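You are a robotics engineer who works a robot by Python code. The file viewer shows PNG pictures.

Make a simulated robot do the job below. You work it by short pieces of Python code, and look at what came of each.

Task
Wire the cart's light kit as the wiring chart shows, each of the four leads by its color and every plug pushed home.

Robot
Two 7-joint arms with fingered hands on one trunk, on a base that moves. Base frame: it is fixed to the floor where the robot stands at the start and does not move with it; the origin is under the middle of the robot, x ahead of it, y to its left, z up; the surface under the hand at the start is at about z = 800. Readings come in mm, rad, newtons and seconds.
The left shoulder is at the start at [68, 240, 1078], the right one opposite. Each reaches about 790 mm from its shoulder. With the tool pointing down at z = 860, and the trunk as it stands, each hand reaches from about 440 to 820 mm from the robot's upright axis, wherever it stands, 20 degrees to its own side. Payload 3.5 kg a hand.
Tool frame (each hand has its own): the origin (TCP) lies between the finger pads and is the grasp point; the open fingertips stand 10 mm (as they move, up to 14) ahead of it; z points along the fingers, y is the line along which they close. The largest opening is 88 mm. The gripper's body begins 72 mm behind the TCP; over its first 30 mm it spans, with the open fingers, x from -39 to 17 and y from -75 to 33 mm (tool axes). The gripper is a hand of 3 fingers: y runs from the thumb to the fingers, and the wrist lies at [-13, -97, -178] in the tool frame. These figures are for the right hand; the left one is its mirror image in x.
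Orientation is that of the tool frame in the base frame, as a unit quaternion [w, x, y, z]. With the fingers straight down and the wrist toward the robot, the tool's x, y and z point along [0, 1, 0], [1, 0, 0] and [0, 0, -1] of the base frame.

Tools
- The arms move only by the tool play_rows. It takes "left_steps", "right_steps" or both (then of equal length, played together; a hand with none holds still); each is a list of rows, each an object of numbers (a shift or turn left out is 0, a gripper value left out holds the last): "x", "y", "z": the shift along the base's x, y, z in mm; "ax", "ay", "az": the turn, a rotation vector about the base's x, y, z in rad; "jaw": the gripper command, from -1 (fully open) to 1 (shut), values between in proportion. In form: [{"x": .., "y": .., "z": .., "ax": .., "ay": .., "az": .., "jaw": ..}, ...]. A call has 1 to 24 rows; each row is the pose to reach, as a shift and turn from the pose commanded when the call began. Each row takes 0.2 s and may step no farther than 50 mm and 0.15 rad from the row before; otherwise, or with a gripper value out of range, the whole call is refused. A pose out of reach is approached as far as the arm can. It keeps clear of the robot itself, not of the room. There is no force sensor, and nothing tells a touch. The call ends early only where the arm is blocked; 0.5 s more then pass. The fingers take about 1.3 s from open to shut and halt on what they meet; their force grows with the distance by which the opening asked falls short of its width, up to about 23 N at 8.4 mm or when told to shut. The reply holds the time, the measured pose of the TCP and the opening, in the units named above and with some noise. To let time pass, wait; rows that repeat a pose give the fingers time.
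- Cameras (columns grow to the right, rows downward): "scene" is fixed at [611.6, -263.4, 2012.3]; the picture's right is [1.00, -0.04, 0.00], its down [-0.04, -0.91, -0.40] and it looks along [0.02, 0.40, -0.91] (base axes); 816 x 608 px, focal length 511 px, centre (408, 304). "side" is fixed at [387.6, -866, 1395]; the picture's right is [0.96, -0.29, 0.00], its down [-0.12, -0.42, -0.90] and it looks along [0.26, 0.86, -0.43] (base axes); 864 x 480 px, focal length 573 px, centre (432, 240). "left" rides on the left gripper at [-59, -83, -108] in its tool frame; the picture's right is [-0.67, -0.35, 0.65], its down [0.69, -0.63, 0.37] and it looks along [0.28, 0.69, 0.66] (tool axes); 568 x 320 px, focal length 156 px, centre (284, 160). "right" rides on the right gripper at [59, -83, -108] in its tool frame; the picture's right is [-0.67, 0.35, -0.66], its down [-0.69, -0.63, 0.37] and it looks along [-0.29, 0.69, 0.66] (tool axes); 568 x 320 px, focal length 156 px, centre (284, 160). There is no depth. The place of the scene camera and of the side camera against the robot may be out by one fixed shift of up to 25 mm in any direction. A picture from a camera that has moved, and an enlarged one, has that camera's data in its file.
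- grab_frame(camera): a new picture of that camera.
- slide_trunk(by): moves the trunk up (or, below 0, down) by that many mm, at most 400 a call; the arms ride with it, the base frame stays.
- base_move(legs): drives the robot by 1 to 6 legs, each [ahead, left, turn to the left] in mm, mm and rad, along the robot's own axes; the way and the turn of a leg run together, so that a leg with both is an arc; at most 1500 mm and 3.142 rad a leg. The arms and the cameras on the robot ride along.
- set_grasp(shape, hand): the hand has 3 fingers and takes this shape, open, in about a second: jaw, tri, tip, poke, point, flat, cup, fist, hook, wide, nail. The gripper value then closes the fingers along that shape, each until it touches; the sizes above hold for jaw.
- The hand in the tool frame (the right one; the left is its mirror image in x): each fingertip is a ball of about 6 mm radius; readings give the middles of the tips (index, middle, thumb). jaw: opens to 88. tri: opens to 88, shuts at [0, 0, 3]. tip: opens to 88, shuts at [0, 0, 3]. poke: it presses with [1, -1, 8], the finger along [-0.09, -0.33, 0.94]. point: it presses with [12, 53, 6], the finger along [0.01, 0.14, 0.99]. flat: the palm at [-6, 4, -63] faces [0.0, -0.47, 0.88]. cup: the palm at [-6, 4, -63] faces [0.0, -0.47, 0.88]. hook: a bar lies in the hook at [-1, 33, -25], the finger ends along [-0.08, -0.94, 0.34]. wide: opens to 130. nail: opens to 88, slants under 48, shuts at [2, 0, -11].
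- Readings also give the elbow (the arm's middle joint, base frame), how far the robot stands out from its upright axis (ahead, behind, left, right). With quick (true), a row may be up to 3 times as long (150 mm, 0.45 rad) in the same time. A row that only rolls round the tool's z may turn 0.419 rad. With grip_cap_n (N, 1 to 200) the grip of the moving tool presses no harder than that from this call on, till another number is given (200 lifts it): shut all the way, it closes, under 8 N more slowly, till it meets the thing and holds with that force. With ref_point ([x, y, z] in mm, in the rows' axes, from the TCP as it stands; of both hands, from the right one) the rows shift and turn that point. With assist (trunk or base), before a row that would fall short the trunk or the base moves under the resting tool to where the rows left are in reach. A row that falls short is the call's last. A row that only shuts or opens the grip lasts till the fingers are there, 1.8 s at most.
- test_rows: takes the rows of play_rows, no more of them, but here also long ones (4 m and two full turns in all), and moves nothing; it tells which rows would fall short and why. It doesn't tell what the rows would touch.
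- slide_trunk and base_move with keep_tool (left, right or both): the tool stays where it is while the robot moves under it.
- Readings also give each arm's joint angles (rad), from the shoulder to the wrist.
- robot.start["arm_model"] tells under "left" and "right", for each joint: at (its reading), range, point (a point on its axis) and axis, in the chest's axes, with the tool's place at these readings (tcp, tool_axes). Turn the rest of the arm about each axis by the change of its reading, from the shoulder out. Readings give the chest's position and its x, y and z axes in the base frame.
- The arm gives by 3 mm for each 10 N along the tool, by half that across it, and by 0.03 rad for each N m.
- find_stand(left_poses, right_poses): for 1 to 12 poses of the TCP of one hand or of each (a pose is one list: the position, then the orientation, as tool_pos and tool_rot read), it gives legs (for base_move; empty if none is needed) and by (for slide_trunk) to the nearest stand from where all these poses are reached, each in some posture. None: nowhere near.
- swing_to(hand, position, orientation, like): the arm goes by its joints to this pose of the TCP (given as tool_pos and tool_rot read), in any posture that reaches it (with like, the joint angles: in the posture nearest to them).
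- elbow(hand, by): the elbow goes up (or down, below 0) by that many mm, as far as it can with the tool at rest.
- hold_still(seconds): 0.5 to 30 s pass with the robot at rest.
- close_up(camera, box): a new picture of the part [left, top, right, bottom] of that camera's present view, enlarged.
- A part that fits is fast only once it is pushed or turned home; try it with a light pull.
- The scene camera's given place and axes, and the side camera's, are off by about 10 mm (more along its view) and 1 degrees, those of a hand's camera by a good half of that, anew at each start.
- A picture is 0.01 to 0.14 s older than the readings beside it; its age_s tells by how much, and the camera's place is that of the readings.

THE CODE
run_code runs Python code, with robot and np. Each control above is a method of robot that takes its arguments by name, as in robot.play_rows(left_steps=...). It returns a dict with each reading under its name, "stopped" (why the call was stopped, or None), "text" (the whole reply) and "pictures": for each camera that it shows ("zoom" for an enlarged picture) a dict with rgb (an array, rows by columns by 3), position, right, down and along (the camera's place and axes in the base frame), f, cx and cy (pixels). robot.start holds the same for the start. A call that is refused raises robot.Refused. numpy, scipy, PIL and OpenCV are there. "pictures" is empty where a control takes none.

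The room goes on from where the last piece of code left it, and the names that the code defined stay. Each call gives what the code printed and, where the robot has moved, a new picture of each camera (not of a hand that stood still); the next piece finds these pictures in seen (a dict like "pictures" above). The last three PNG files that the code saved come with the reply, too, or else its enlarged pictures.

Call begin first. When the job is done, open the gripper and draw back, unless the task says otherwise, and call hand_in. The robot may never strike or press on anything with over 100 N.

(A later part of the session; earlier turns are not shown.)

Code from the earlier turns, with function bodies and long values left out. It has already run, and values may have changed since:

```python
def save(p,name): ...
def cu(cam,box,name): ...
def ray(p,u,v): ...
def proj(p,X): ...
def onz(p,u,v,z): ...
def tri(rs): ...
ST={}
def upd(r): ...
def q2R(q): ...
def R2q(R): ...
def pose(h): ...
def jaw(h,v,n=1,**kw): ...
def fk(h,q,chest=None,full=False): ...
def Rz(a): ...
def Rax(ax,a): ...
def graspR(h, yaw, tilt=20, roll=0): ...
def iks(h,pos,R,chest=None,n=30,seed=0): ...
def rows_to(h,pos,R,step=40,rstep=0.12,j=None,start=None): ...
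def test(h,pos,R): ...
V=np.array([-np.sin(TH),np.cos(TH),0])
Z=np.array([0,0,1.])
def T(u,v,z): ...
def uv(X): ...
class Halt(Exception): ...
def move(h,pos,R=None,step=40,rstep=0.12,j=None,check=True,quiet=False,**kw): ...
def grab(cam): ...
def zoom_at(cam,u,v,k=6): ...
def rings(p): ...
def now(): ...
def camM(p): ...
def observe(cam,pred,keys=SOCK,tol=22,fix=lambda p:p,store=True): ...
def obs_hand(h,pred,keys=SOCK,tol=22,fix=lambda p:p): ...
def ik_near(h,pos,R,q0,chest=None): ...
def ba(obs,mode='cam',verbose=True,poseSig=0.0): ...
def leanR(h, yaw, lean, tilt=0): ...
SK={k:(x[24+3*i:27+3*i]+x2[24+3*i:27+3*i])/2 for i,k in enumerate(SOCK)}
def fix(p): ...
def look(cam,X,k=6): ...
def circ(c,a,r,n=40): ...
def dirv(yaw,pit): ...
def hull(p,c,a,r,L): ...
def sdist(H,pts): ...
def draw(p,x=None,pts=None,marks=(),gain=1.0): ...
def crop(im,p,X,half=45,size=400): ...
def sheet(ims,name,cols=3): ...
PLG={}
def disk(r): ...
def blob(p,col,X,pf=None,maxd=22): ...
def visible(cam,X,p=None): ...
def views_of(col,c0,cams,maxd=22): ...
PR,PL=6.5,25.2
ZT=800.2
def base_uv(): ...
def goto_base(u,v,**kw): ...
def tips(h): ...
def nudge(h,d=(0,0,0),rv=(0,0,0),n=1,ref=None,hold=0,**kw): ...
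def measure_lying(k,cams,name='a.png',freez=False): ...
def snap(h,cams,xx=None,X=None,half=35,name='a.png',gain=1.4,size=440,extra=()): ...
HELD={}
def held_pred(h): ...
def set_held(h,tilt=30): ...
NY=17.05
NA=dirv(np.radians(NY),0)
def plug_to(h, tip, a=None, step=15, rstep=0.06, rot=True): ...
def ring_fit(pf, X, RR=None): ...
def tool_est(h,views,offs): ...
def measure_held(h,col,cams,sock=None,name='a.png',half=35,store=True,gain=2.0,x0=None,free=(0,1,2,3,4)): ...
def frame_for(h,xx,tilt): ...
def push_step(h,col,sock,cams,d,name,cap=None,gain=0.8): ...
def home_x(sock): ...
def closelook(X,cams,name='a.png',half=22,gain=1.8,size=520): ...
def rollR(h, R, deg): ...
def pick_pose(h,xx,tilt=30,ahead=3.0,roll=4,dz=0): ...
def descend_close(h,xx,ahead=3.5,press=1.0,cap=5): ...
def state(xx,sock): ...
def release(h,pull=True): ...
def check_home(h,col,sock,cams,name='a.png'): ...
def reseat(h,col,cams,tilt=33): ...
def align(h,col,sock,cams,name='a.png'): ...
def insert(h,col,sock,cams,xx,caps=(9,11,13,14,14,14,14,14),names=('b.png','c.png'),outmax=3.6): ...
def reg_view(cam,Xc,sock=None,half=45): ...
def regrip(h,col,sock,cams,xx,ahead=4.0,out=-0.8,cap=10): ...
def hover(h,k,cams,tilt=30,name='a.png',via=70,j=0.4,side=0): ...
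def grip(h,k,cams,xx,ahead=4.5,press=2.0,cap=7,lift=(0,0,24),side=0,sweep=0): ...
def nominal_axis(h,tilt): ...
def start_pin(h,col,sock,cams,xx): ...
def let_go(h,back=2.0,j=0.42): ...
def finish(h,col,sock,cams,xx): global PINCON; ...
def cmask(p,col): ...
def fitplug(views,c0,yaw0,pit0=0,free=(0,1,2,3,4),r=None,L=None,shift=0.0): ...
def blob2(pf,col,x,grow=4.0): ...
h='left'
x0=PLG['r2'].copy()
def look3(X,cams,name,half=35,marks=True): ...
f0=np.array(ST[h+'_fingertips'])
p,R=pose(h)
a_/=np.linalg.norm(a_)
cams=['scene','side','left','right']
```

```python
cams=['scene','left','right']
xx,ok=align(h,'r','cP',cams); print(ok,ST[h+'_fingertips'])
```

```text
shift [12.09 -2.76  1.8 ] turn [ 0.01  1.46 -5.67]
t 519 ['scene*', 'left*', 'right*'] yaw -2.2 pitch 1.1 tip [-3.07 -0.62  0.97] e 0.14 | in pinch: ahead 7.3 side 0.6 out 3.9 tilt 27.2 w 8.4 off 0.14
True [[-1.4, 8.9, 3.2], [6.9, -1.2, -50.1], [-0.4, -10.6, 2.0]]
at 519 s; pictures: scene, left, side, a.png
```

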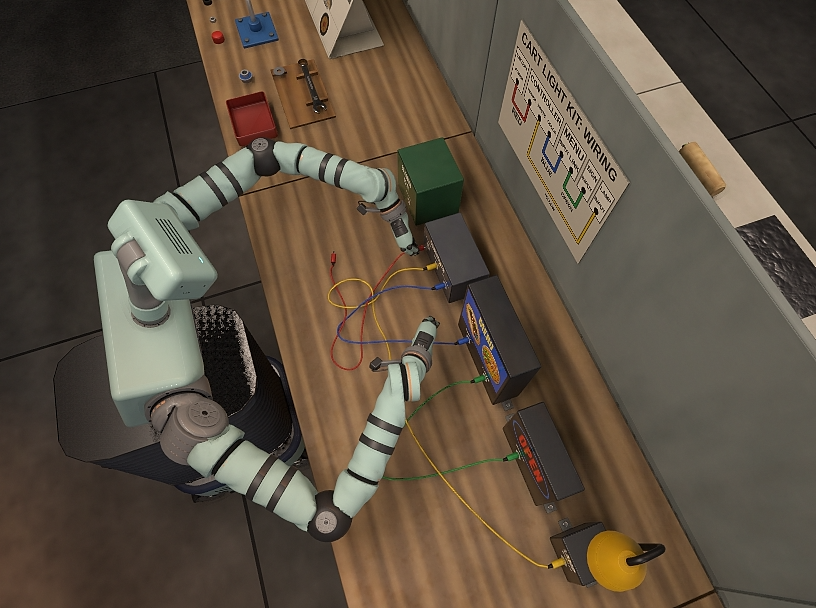

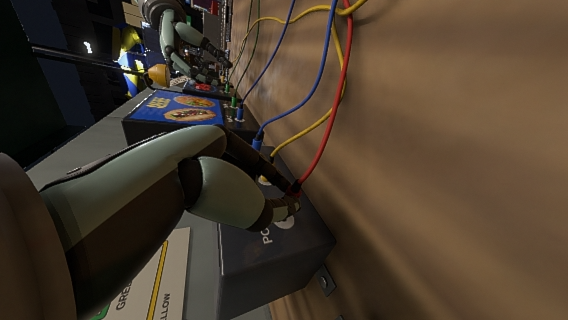

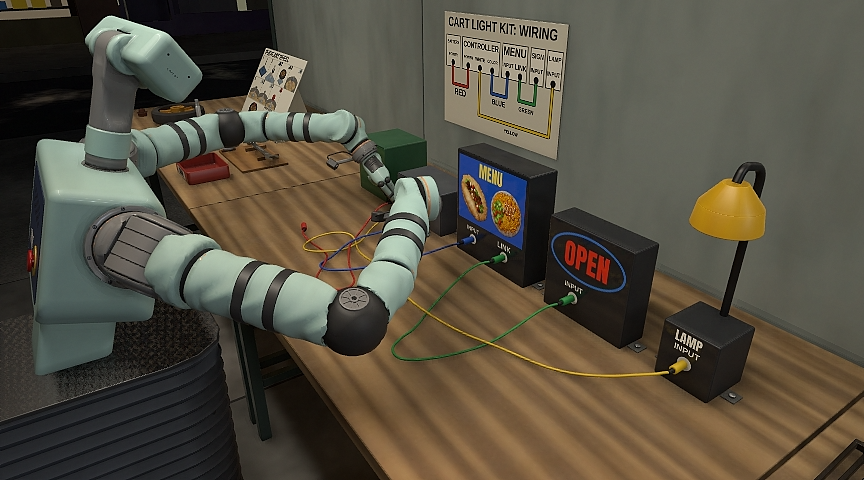

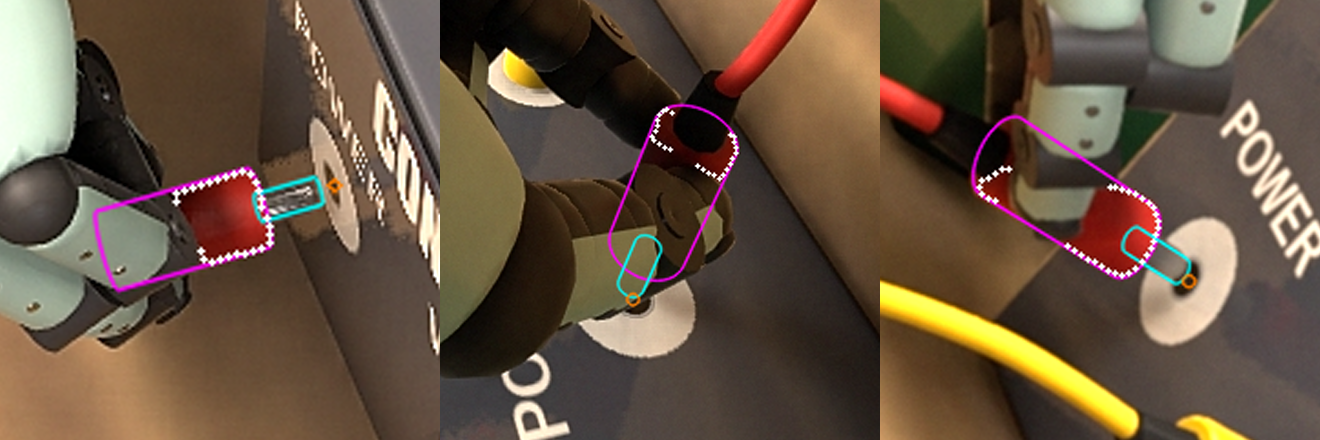

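```python
xx,ok=start_pin(h,'r','cP',cams,xx); print(ok,ST[h+'_fingertips'])
```

```text
t 521 ['scene*', 'left', 'right*'] yaw -1.5 pitch 0.1 tip [ 2.74  1.42 -1.03] e 0.14 | in pinch: ahead 6.2 side -0.9 out 5.1 tilt 28.1 w 7.8 off 1.94
False [[-0.5, 6.6, 2.9], [6.9, -1.2, -50.1], [-1.2, -11.1, 3.8]]
at 521 s; pictures: scene, left, side, b.png
```

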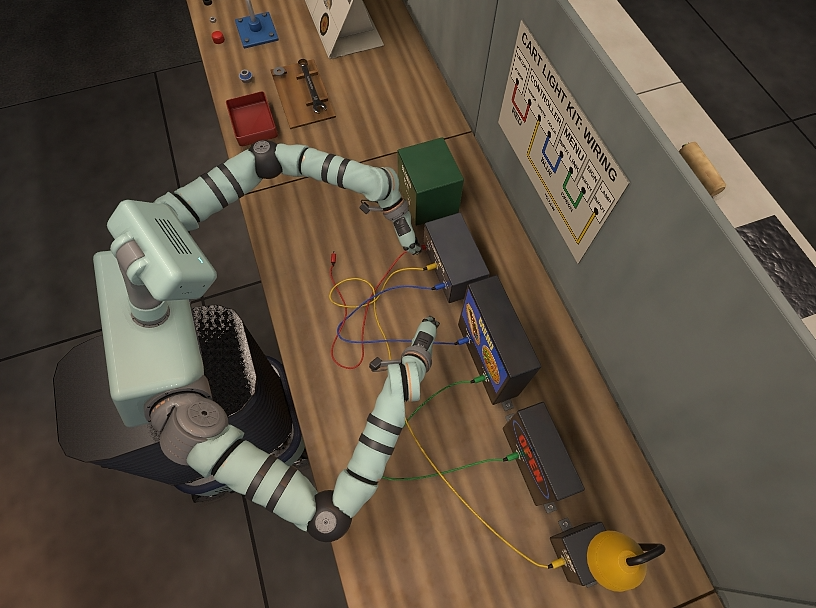

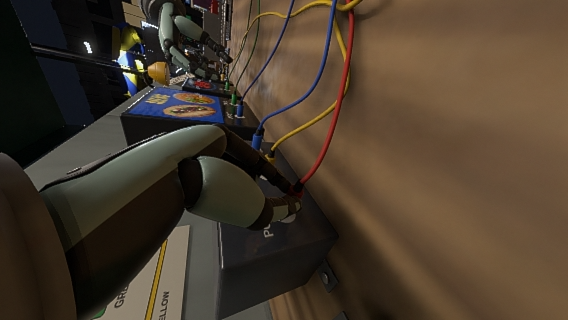

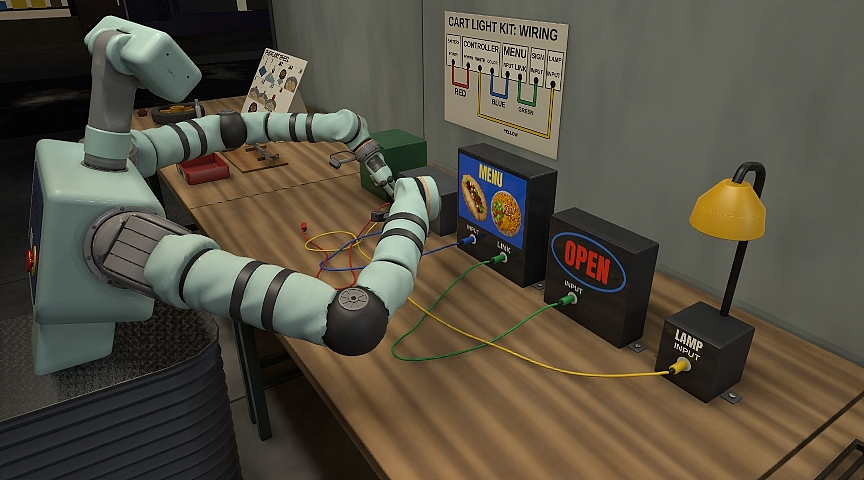

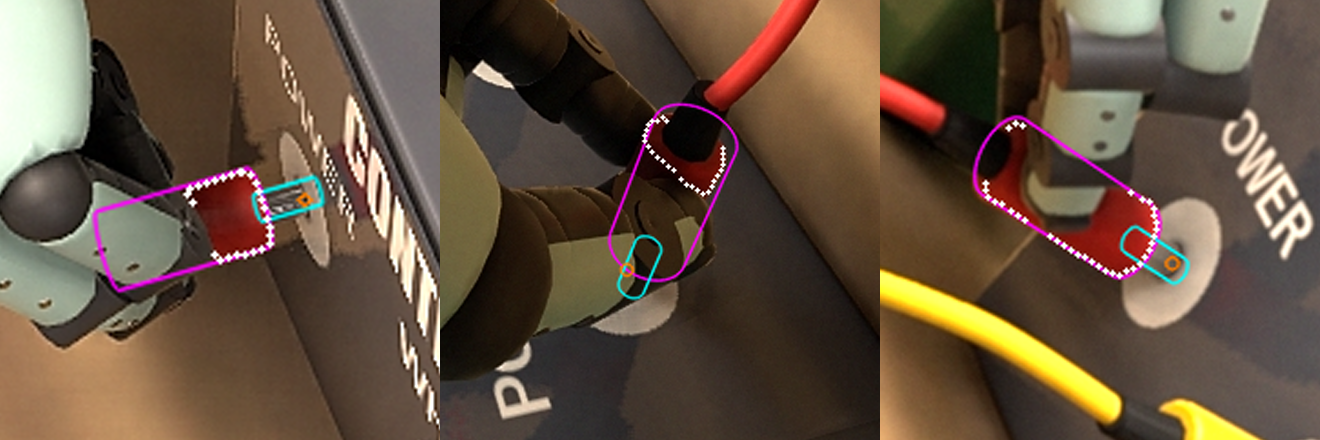

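```python
dep,lat,ang,out=state(xx,'cP')
nudge(h,NA*1.6-V*1.1+Z*0.2 if 'V' in globals() else None,n=1); now()
xx=measure_held(h,'r',cams,'cP','b.png',x0=xx); print(ST[h+'_fingertips'])
```

```text
t 522 ['scene*', 'left', 'right*'] yaw -0.1 pitch 10.1 tip [3.68 0.05 0.11] e 0.13 | in pinch: ahead 1.6 side 0.2 out 9.5 tilt 18.0 w 5.0 off 1.68
[[-1.8, 3.8, 2.3], [7.0, -2.3, -45.7], [0.0, -5.8, 0.9]]
at 522 s; pictures: scene, left, side, b.png
```

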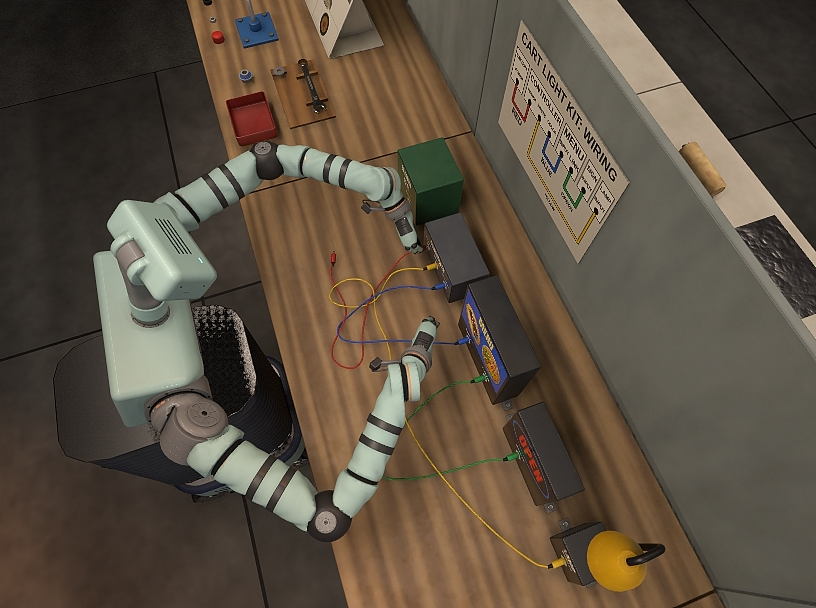

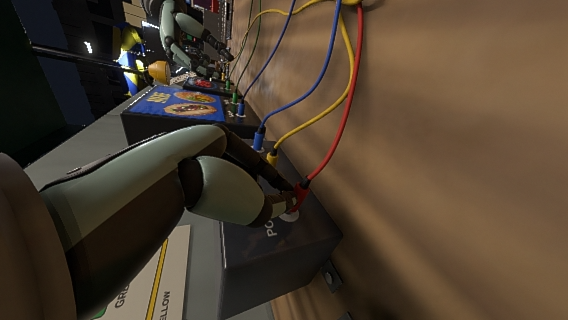

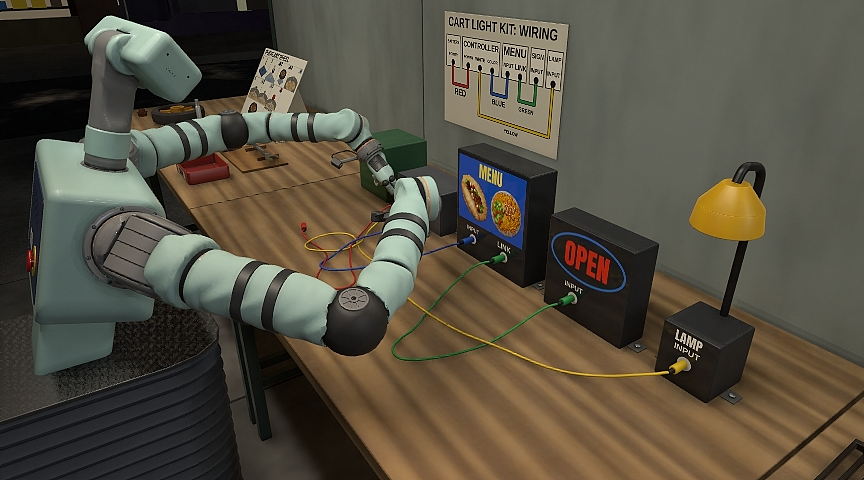

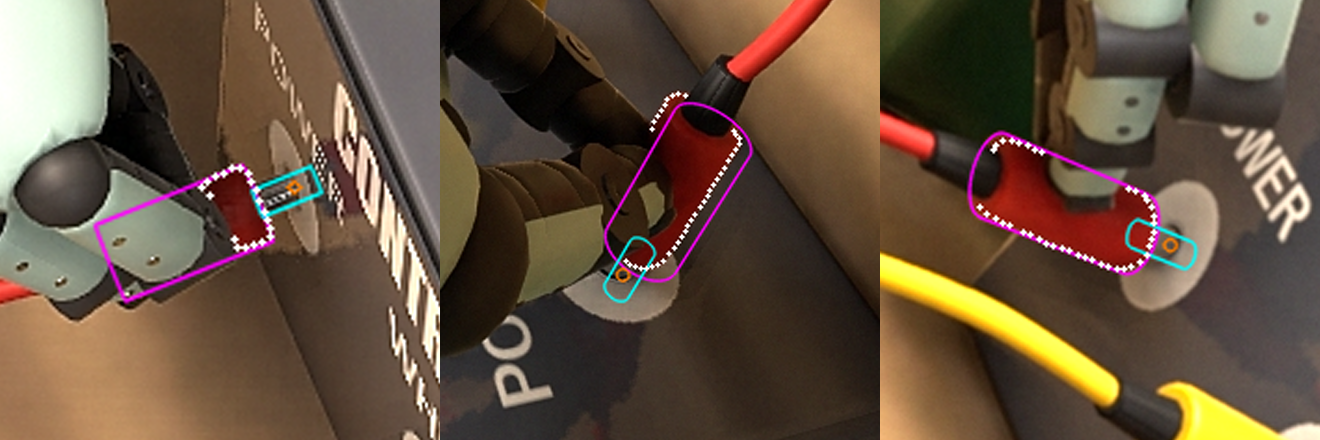

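```python
nudge(h,Z*1.5,n=1); jaw(h,0.42,2); now()
PINCON=SK['cP']
try: xx=measure_held(h,'r',cams,'cP','a.png',store=False,x0=xx)
finally: PINCON=None
print(ST[h+'_fingertips'],uv(pose(h)[0]),[uv(t-SK['cP']) for t in tips(h)[[0,2]]], uv(xx[:3]-SK['cP']), fitplug.off)
```

```text
t 525 ['scene*', 'left', 'right*'] yaw 1.4 pitch 7.9 tip [ 3.85 -0.04  0.43] e 0.17 | in pinch: ahead 2.4 side 0.3 out 8.8 tilt 20.1 w 26.5 off 1.33
[[0.4, 18.9, 3.3], [7.6, -3.0, -40.0], [-0.2, -19.6, 2.3]] [769.33 192.11 853.  ] [array([-23.43, -18.88,   6.32]), array([-20.27,  19.51,   6.87])] [-18.54  -0.48  -2.68] [[ 0.21  0.09]
 [ 0.66  1.33]
 [-0.14 -0.07]]
at 525 s; pictures: scene, left, side, a.png
```

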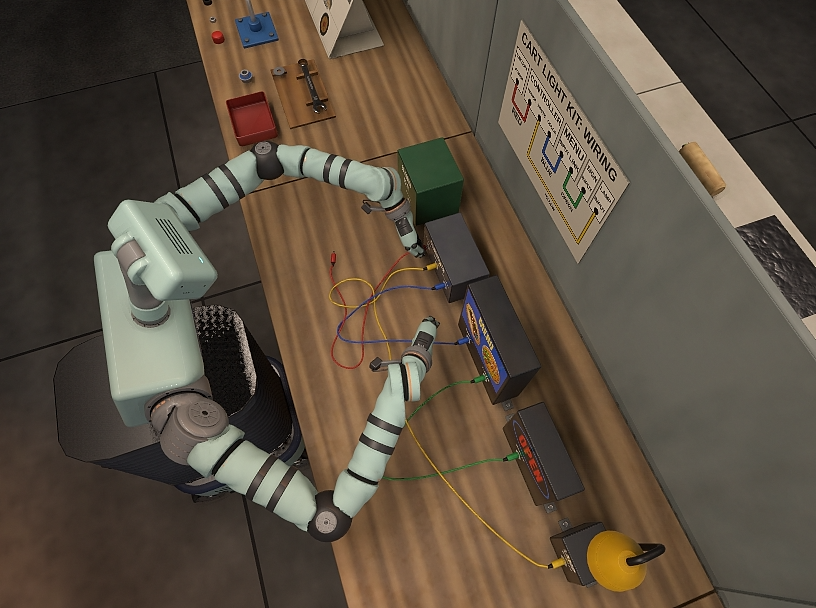

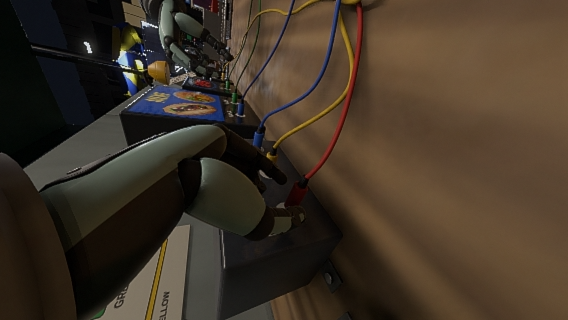

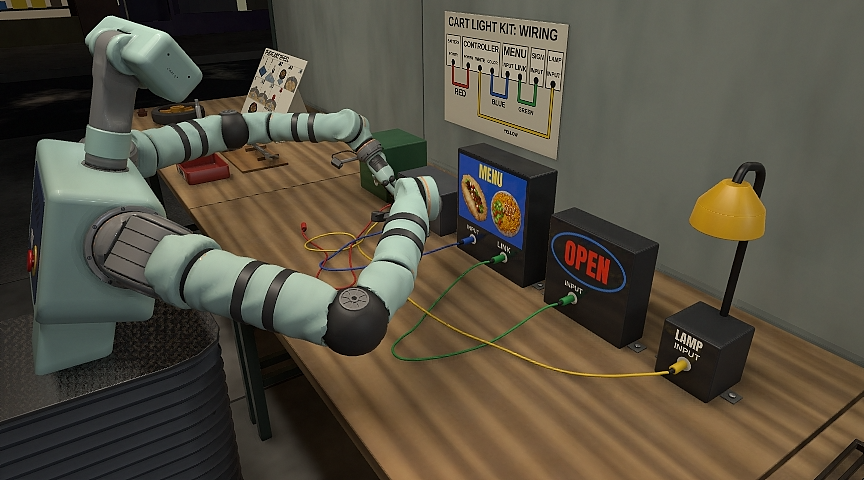

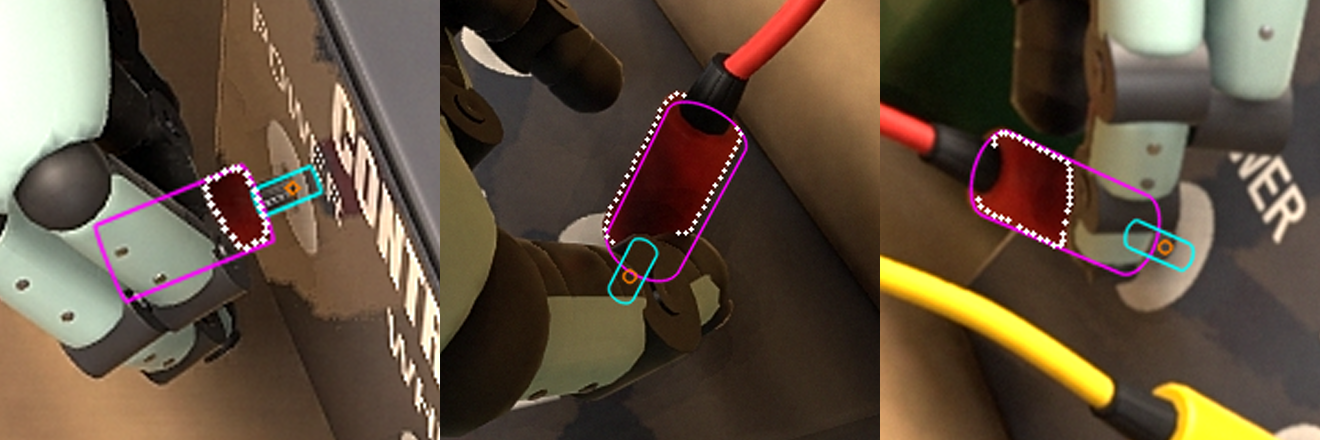

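```python
a=dirv(xx[3],xx[4]); d=measure_held.d-a*5.0+measure_held.dn*0.9; print(uv(d))
nudge(h,d,n=2); now()
PINCON=SK['cP']
try:
    xx=regrip(h,'r','cP',cams,xx,ahead=5.0,out=-1.0)
finally: PINCON=None
print(ST[h+'_fingertips'],uv(pose(h)[0]),[uv(t-SK['cP']) for t in tips(h)[[0,2]]], uv(xx[:3]-SK['cP']), fitplug.off)
```

```text
[-1.21 -0.84 -9.94]
t 526 ['scene*', 'left', 'right*'] yaw 0.8 pitch 7.0 tip [3.47 0.13 0.23] e 0.19 | in pinch: ahead 4.2 side -1.5 out -1.1 tilt 21.0 w 26.5 off 0.38
  regrip shift [-0.8   0.97 -0.06]
t 527 ['scene*', 'left', 'right*'] yaw 0.6 pitch 7.2 tip [3.47 0.14 0.3 ] e 0.18 | in pinch: ahead 4.5 side -0.1 out -1.3 tilt 20.9 w 26.5 off 0.36
  regrip shift [-0.52 -0.5   0.31]
t 529 ['scene*', 'left', 'right*'] yaw 0.3 pitch 5.4 tip [3.31 0.14 0.2 ] e 0.20 | in pinch: ahead 4.2 side -0.2 out -2.2 tilt 22.7 w 8.3 off 0.38
[[-1.0, 8.8, 2.6], [7.3, -2.9, -46.5], [0.3, -10.8, 1.7]] [769.02 191.79 841.5 ] [array([-24.2 ,  -8.99,  -5.25]), array([-21.38,  10.42,  -3.83])] [-19.19   0.13  -1.93] [[-0.24  0.23]
 [ 0.07 -0.03]
 [ 0.38  0.12]]
at 529 s; pictures: scene, left, side, a.png, b.png
```

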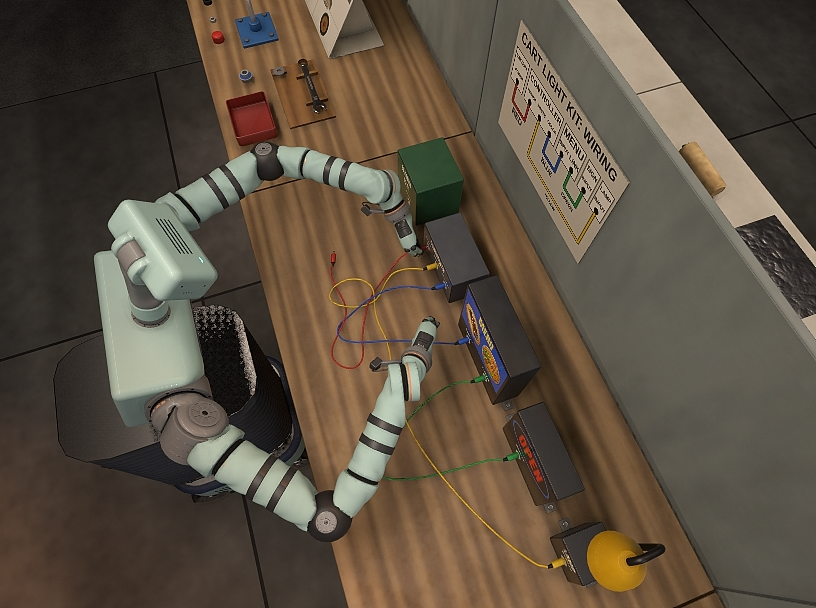

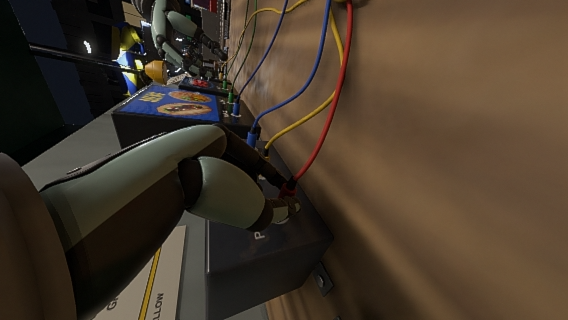

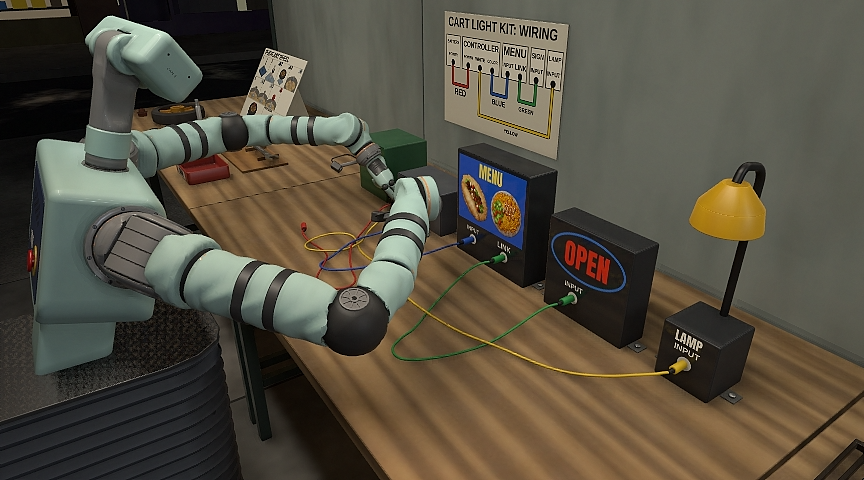

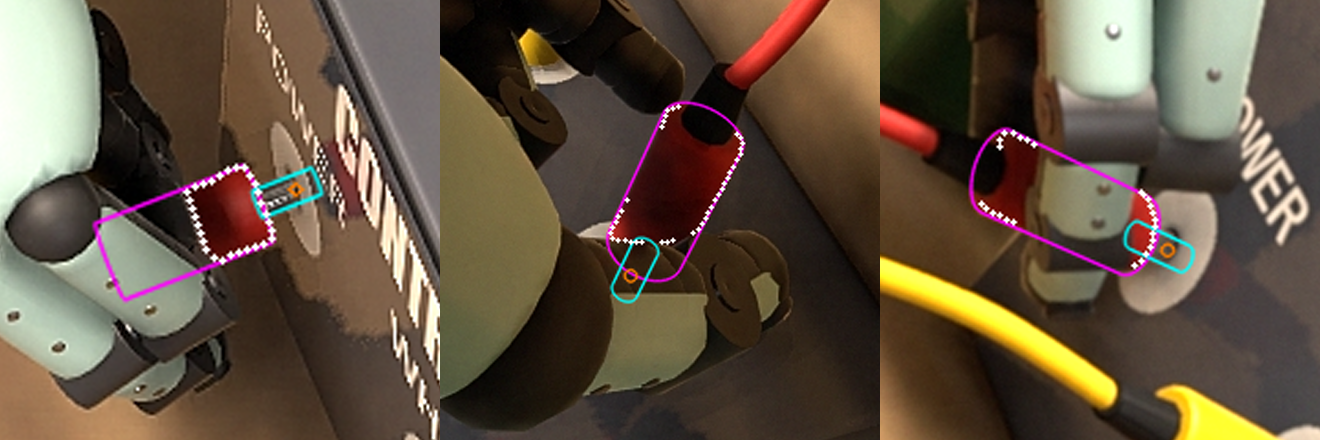

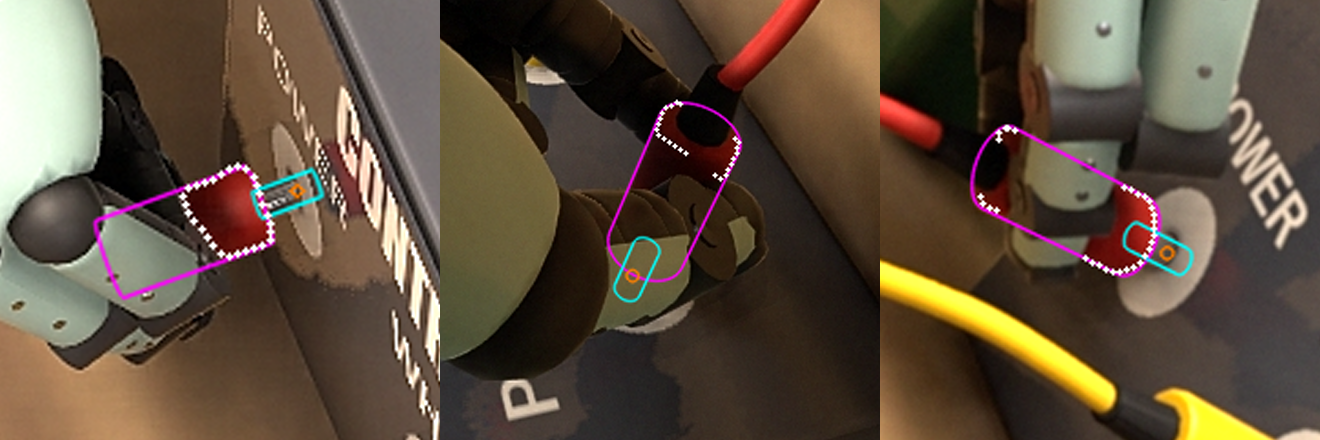

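```python
PINCON=SK['cP']
try:
    xx,ok=insert(h,'r','cP',cams,xx,caps=(12,13,14,14,14,14,14),names=('c.png','c.png')); print(ok,ST[h+'_fingertips'])
finally: PINCON=None
```

```text
t 530 ['scene*', 'left', 'right*'] yaw 4.0 pitch 1.8 tip [ 3.16  0.31 -0.07] e 0.15 | in pinch: ahead 2.3 side 0.1 out -0.8 tilt 26.0 w 8.9 off 0.71
t 531 ['scene*', 'left', 'right*'] yaw 6.5 pitch -1.1 tip [ 4.02  0.47 -0.04] e 0.17 | in pinch: ahead 1.5 side 0.9 out -0.6 tilt 28.6 w 7.0 off 0.49
t 533 ['scene', 'left', 'right*'] yaw 0.9 pitch -4.7 tip [ 7.56  0.29 -0.63] e 0.16 | in pinch: ahead 1.9 side 1.3 out -1.7 tilt 32.7 w 8.9 off 0.77
t 534 ['scene', 'left', 'right'] yaw 2.0 pitch -3.2 tip [11.82  0.42 -0.68] e 0.16 | in pinch: ahead 2.4 side 2.2 out -0.7 tilt 31.0 w 9.0 off 3.22
t 535 ['scene', 'left', 'right'] yaw 1.3 pitch -2.0 tip [ 9.25  0.24 -0.37] e 0.16 | in pinch: ahead 0.1 side 1.0 out -1.7 tilt 30.0 w 9.1 off 1.59
True [[-1.8, 7.7, 2.8], [7.1, -2.2, -48.5], [-0.9, -9.9, 1.7]]
at 535 s; pictures: scene, left, side, c.png
```

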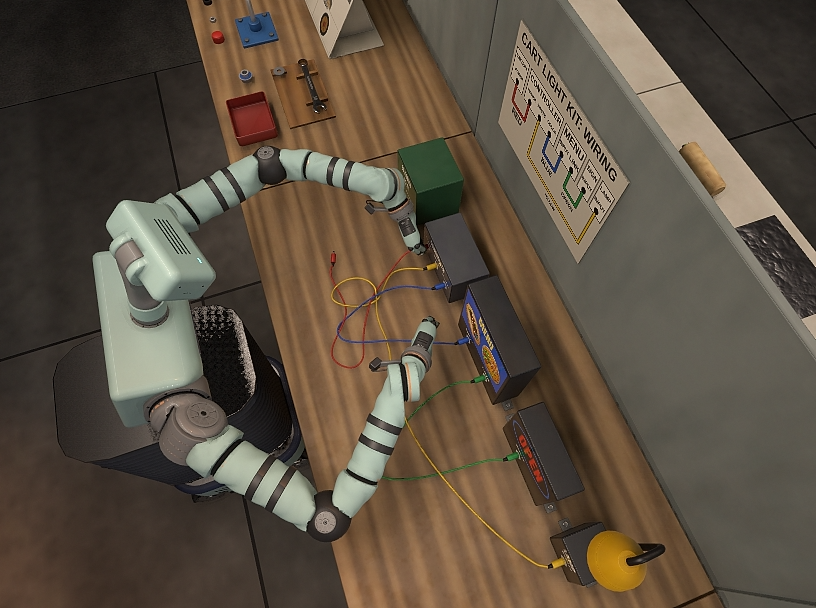

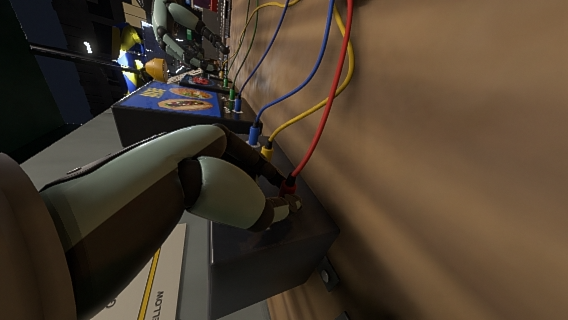

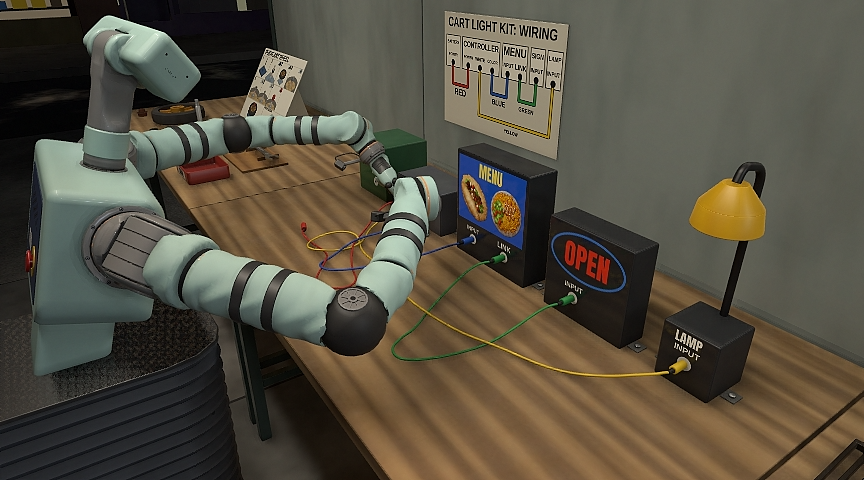

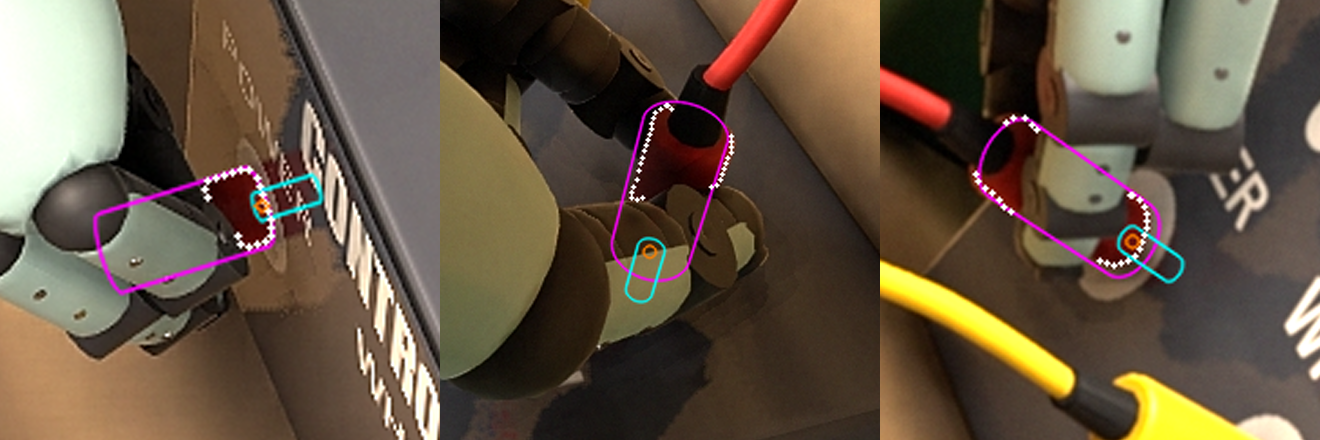

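```python
nudge(h,-NA*3,n=1); release(h); check_home(h,'r','cP',['scene','left','right'])
```

```text
t 541 ['scene*', 'left*', 'right*'] yaw -1.0 pitch -2.1 tip [ 8.93  0.27 -0.57] e 0.13 | in pinch: ahead 78.0 side -6.6 out 44.9 tilt 30.3 w 30.9 off 0.28
cP barrel centre from ring [-13.65   0.76   0.27]
at 541 s; pictures: scene, left, side, a.png
```

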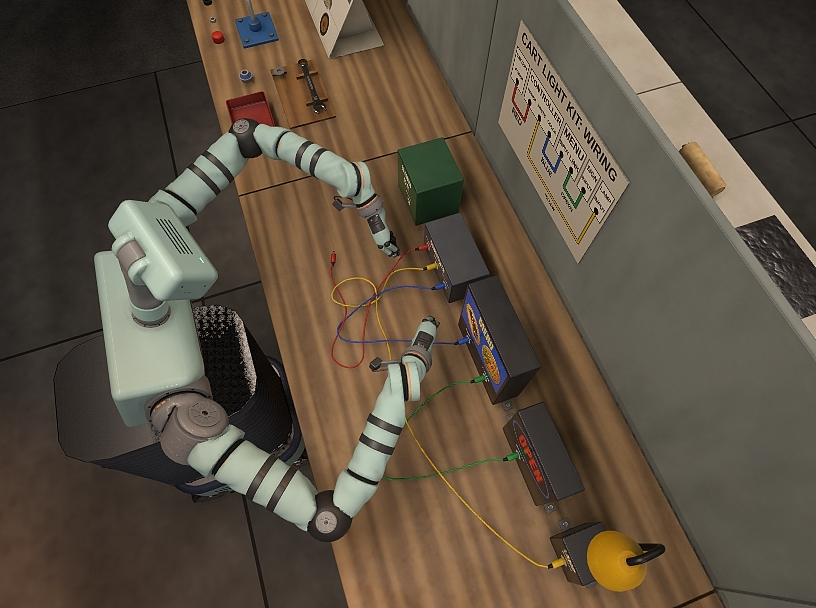

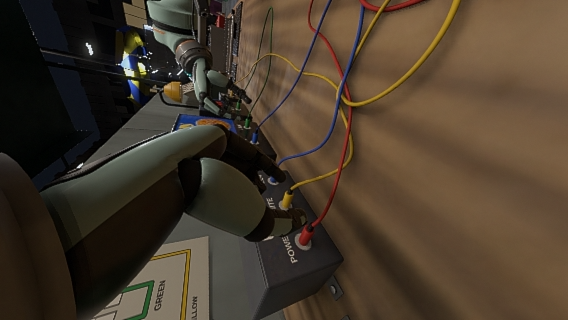

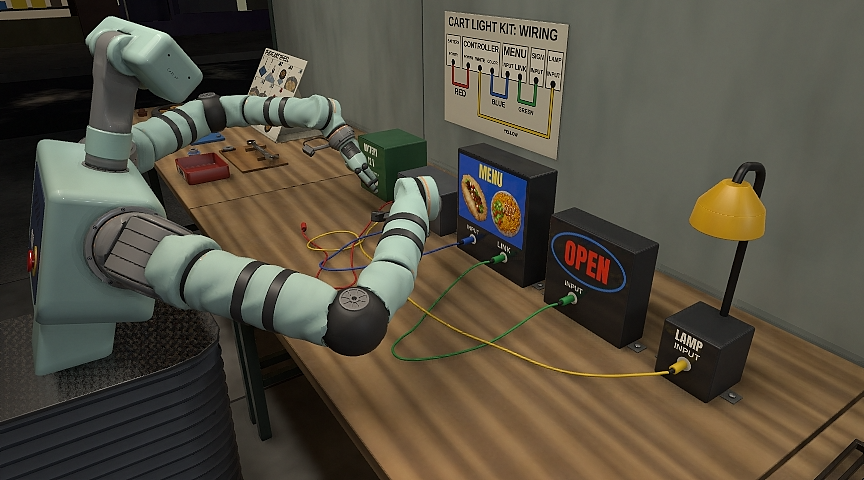

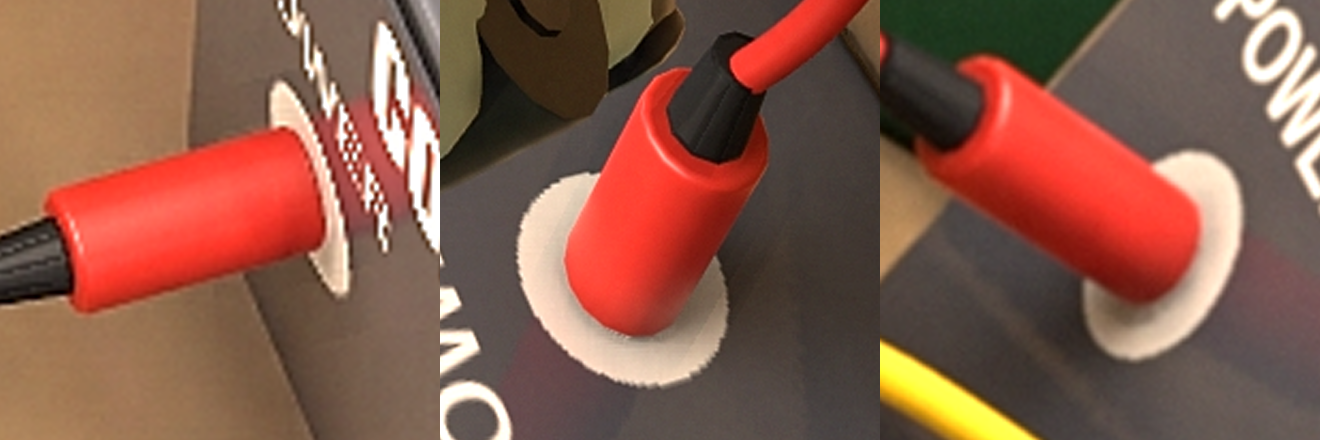

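```python
print(uv(pose('left')[0]),uv(pose('right')[0]))
xx=measure_lying('r1',['scene','side'],'a.png')
print(uv(PLG['r1'][:3]))
```

```text
[702.49 192.72 895.7 ] [700.34 -50.24 891.8 ]
   scene [550.54 263.35 806.7 ] 70.4 0.15
   side [558.31 264.35 806.7 ] 157.4 0.37
r1 [550.49 263.35 806.7 ] 70.8 0.24
[559.68 257.03 806.7 ]
at 541 s; pictures: a.png
```

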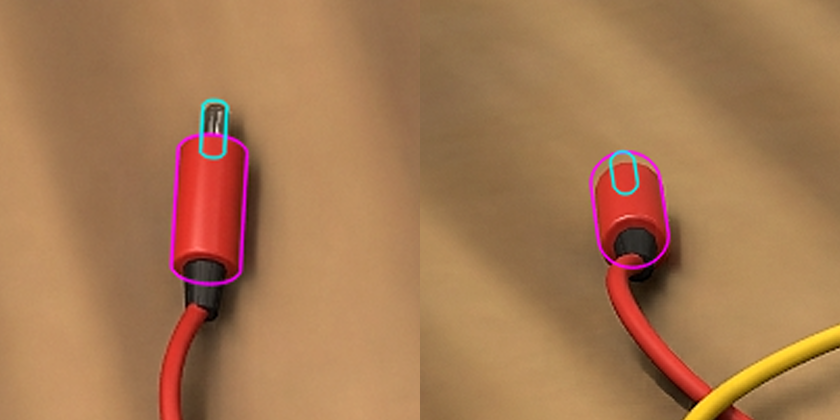

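```python
PLG['r1']=xx.copy()
h='left'
gp,gR=pick_pose(h,PLG['r1'],30,ahead=4.0)
move(h,T(640,230,900),graspR(h,17.3+35,30),step=35)
jaw(h,0.42,1)
move(h,gp+Z*70,gR)
print(test('right',T(700,105,893),leanR('right',45,25)) if False else '')
move('right',T(700,90,893),leanR('right',45,25),step=30); now()
xx=measure_held(h,'r',['scene','side','left','right'],None,'a.png',store=False,x0=PLG['r1'])
print(uv(xx[:3]),fitplug.off)
```

```text
left at uv [640.74 232.89 899.5 ] err [ 0.74  2.89 -0.5 ] ang 0.3 w 30.9
left at uv [551.91 256.37 880.9 ] err [ 1.79 -1.44  0.94] ang 0.6 w 27.7

right at uv [702.7   90.84 892.3 ] err [ 2.7   0.84 -0.7 ] ang 0.3 w 29.8
t 547 ['scene', 'side', 'left', 'right'] yaw 70.4 pitch -0.7 tip [558.63 286.42 803.36] e 0.15 | in pinch: ahead 6.5 side -6.8 out 73.8 tilt 31.0 w 27.7 off 1.4
[550.97 265.16 803.65] [[ 0.32 -0.05]
 [-0.35 -0.03]
 [ 0.11  0.09]
 [ 0.44  1.4 ]]
at 547 s; pictures: scene, right, left, side, a.png
```

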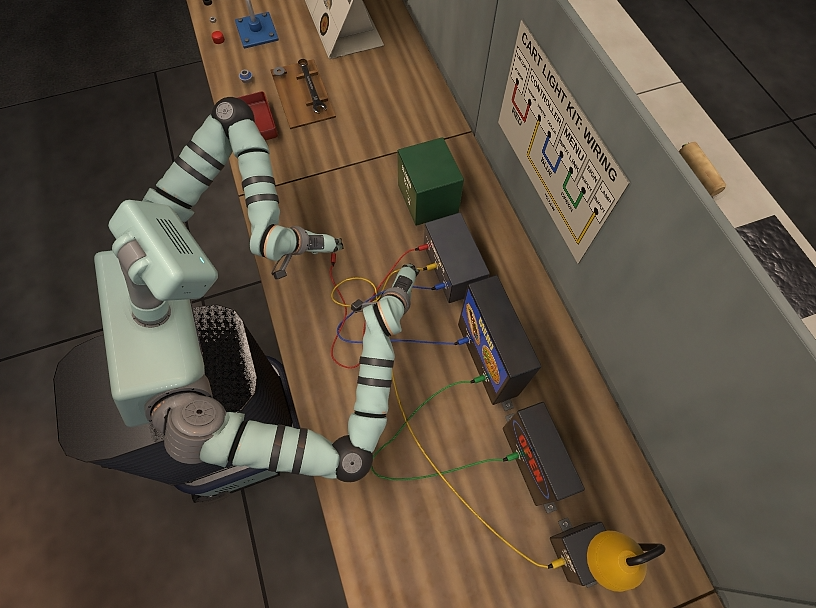

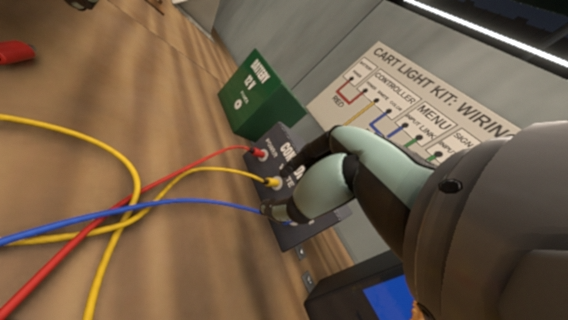

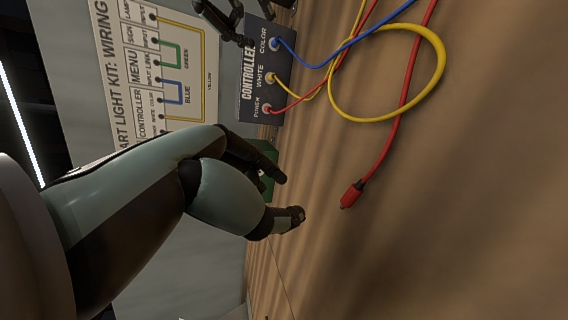

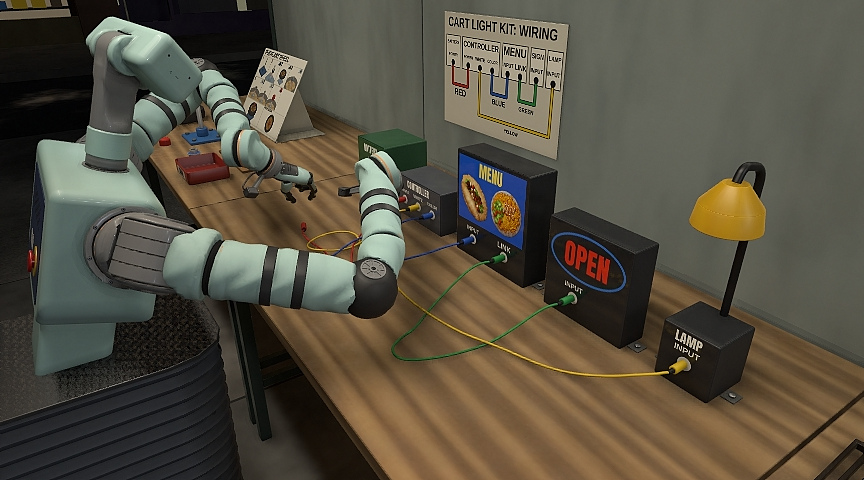

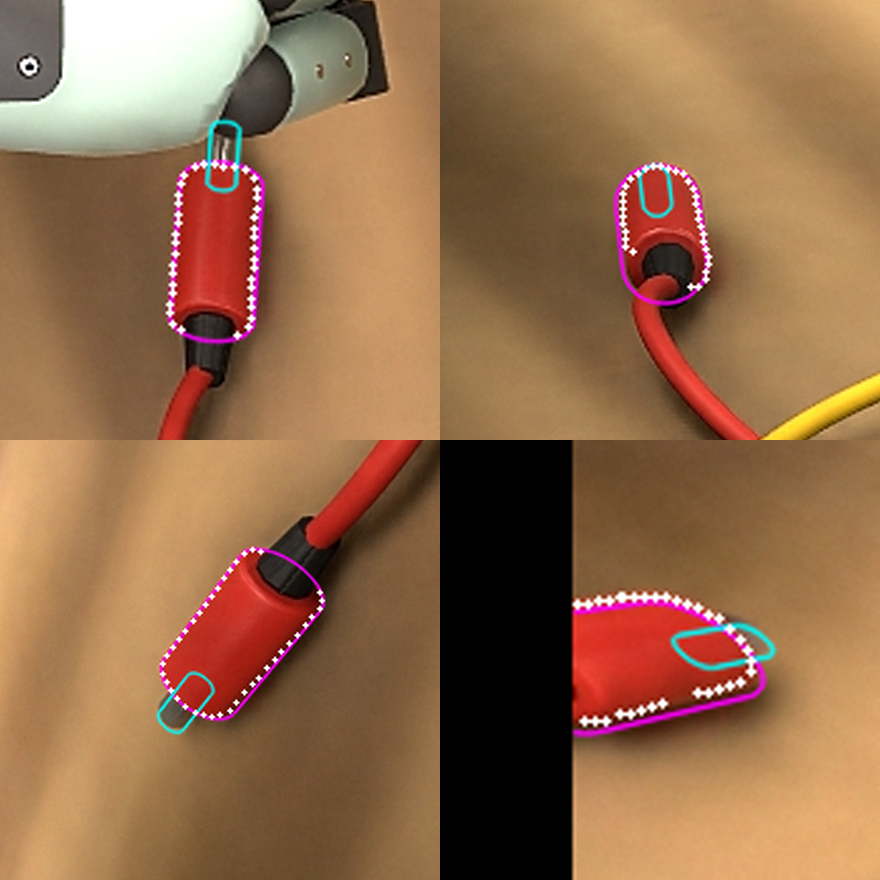

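```python
x0=PLG['r1'].copy(); x0[:3]=T(550.7,264.0,ZT+PR)
gp,gR=pick_pose(h,x0,30,ahead=3.0,roll=2.5)
move(h,gp+Z*20,gR,step=20,quiet=True)
move(h,gp+Z*7,gR,step=8,quiet=True); now()
print(uv(pose(h)[0]),[uv(t).round(1) for t in tips(h)[[0,2]]], ST['left_fingertips'], ST['left_joint angles'])
cams=['side','left','right']
xx=measure_held(h,'r',cams,None,'a.png',store=False,x0=x0,free=(0,1,2,3)); print(uv(xx[:3]),fitplug.off)
look3.x=x0; look3(x0[:3],cams,'b.png')
```

```text
[550.79 259.86 818.7 ] [array([568.7, 255. , 816.5]), array([533.4, 266.9, 817.1])] [[-0.3, 18.4, 3.2], [7.0, -2.8, -40.0], [0.3, -18.8, 1.1]] [2.07, 1.03, -1.775, 2.393, 1.398, -1.89, 2.033]
t 550 ['side', 'left', 'right'] yaw 70.6 pitch 0.0 tip [558.67 285.8  804.02] e 0.17 | in pinch: ahead 3.2 side 0.8 out 9.9 tilt 29.7 w 27.7 off 1.44
[551.06 264.52 804.02] [[-0.06 -0.27]
 [ 1.44  0.32]
 [ 0.68  1.35]]
at 550 s; pictures: scene, left, side, a.png, b.png
```

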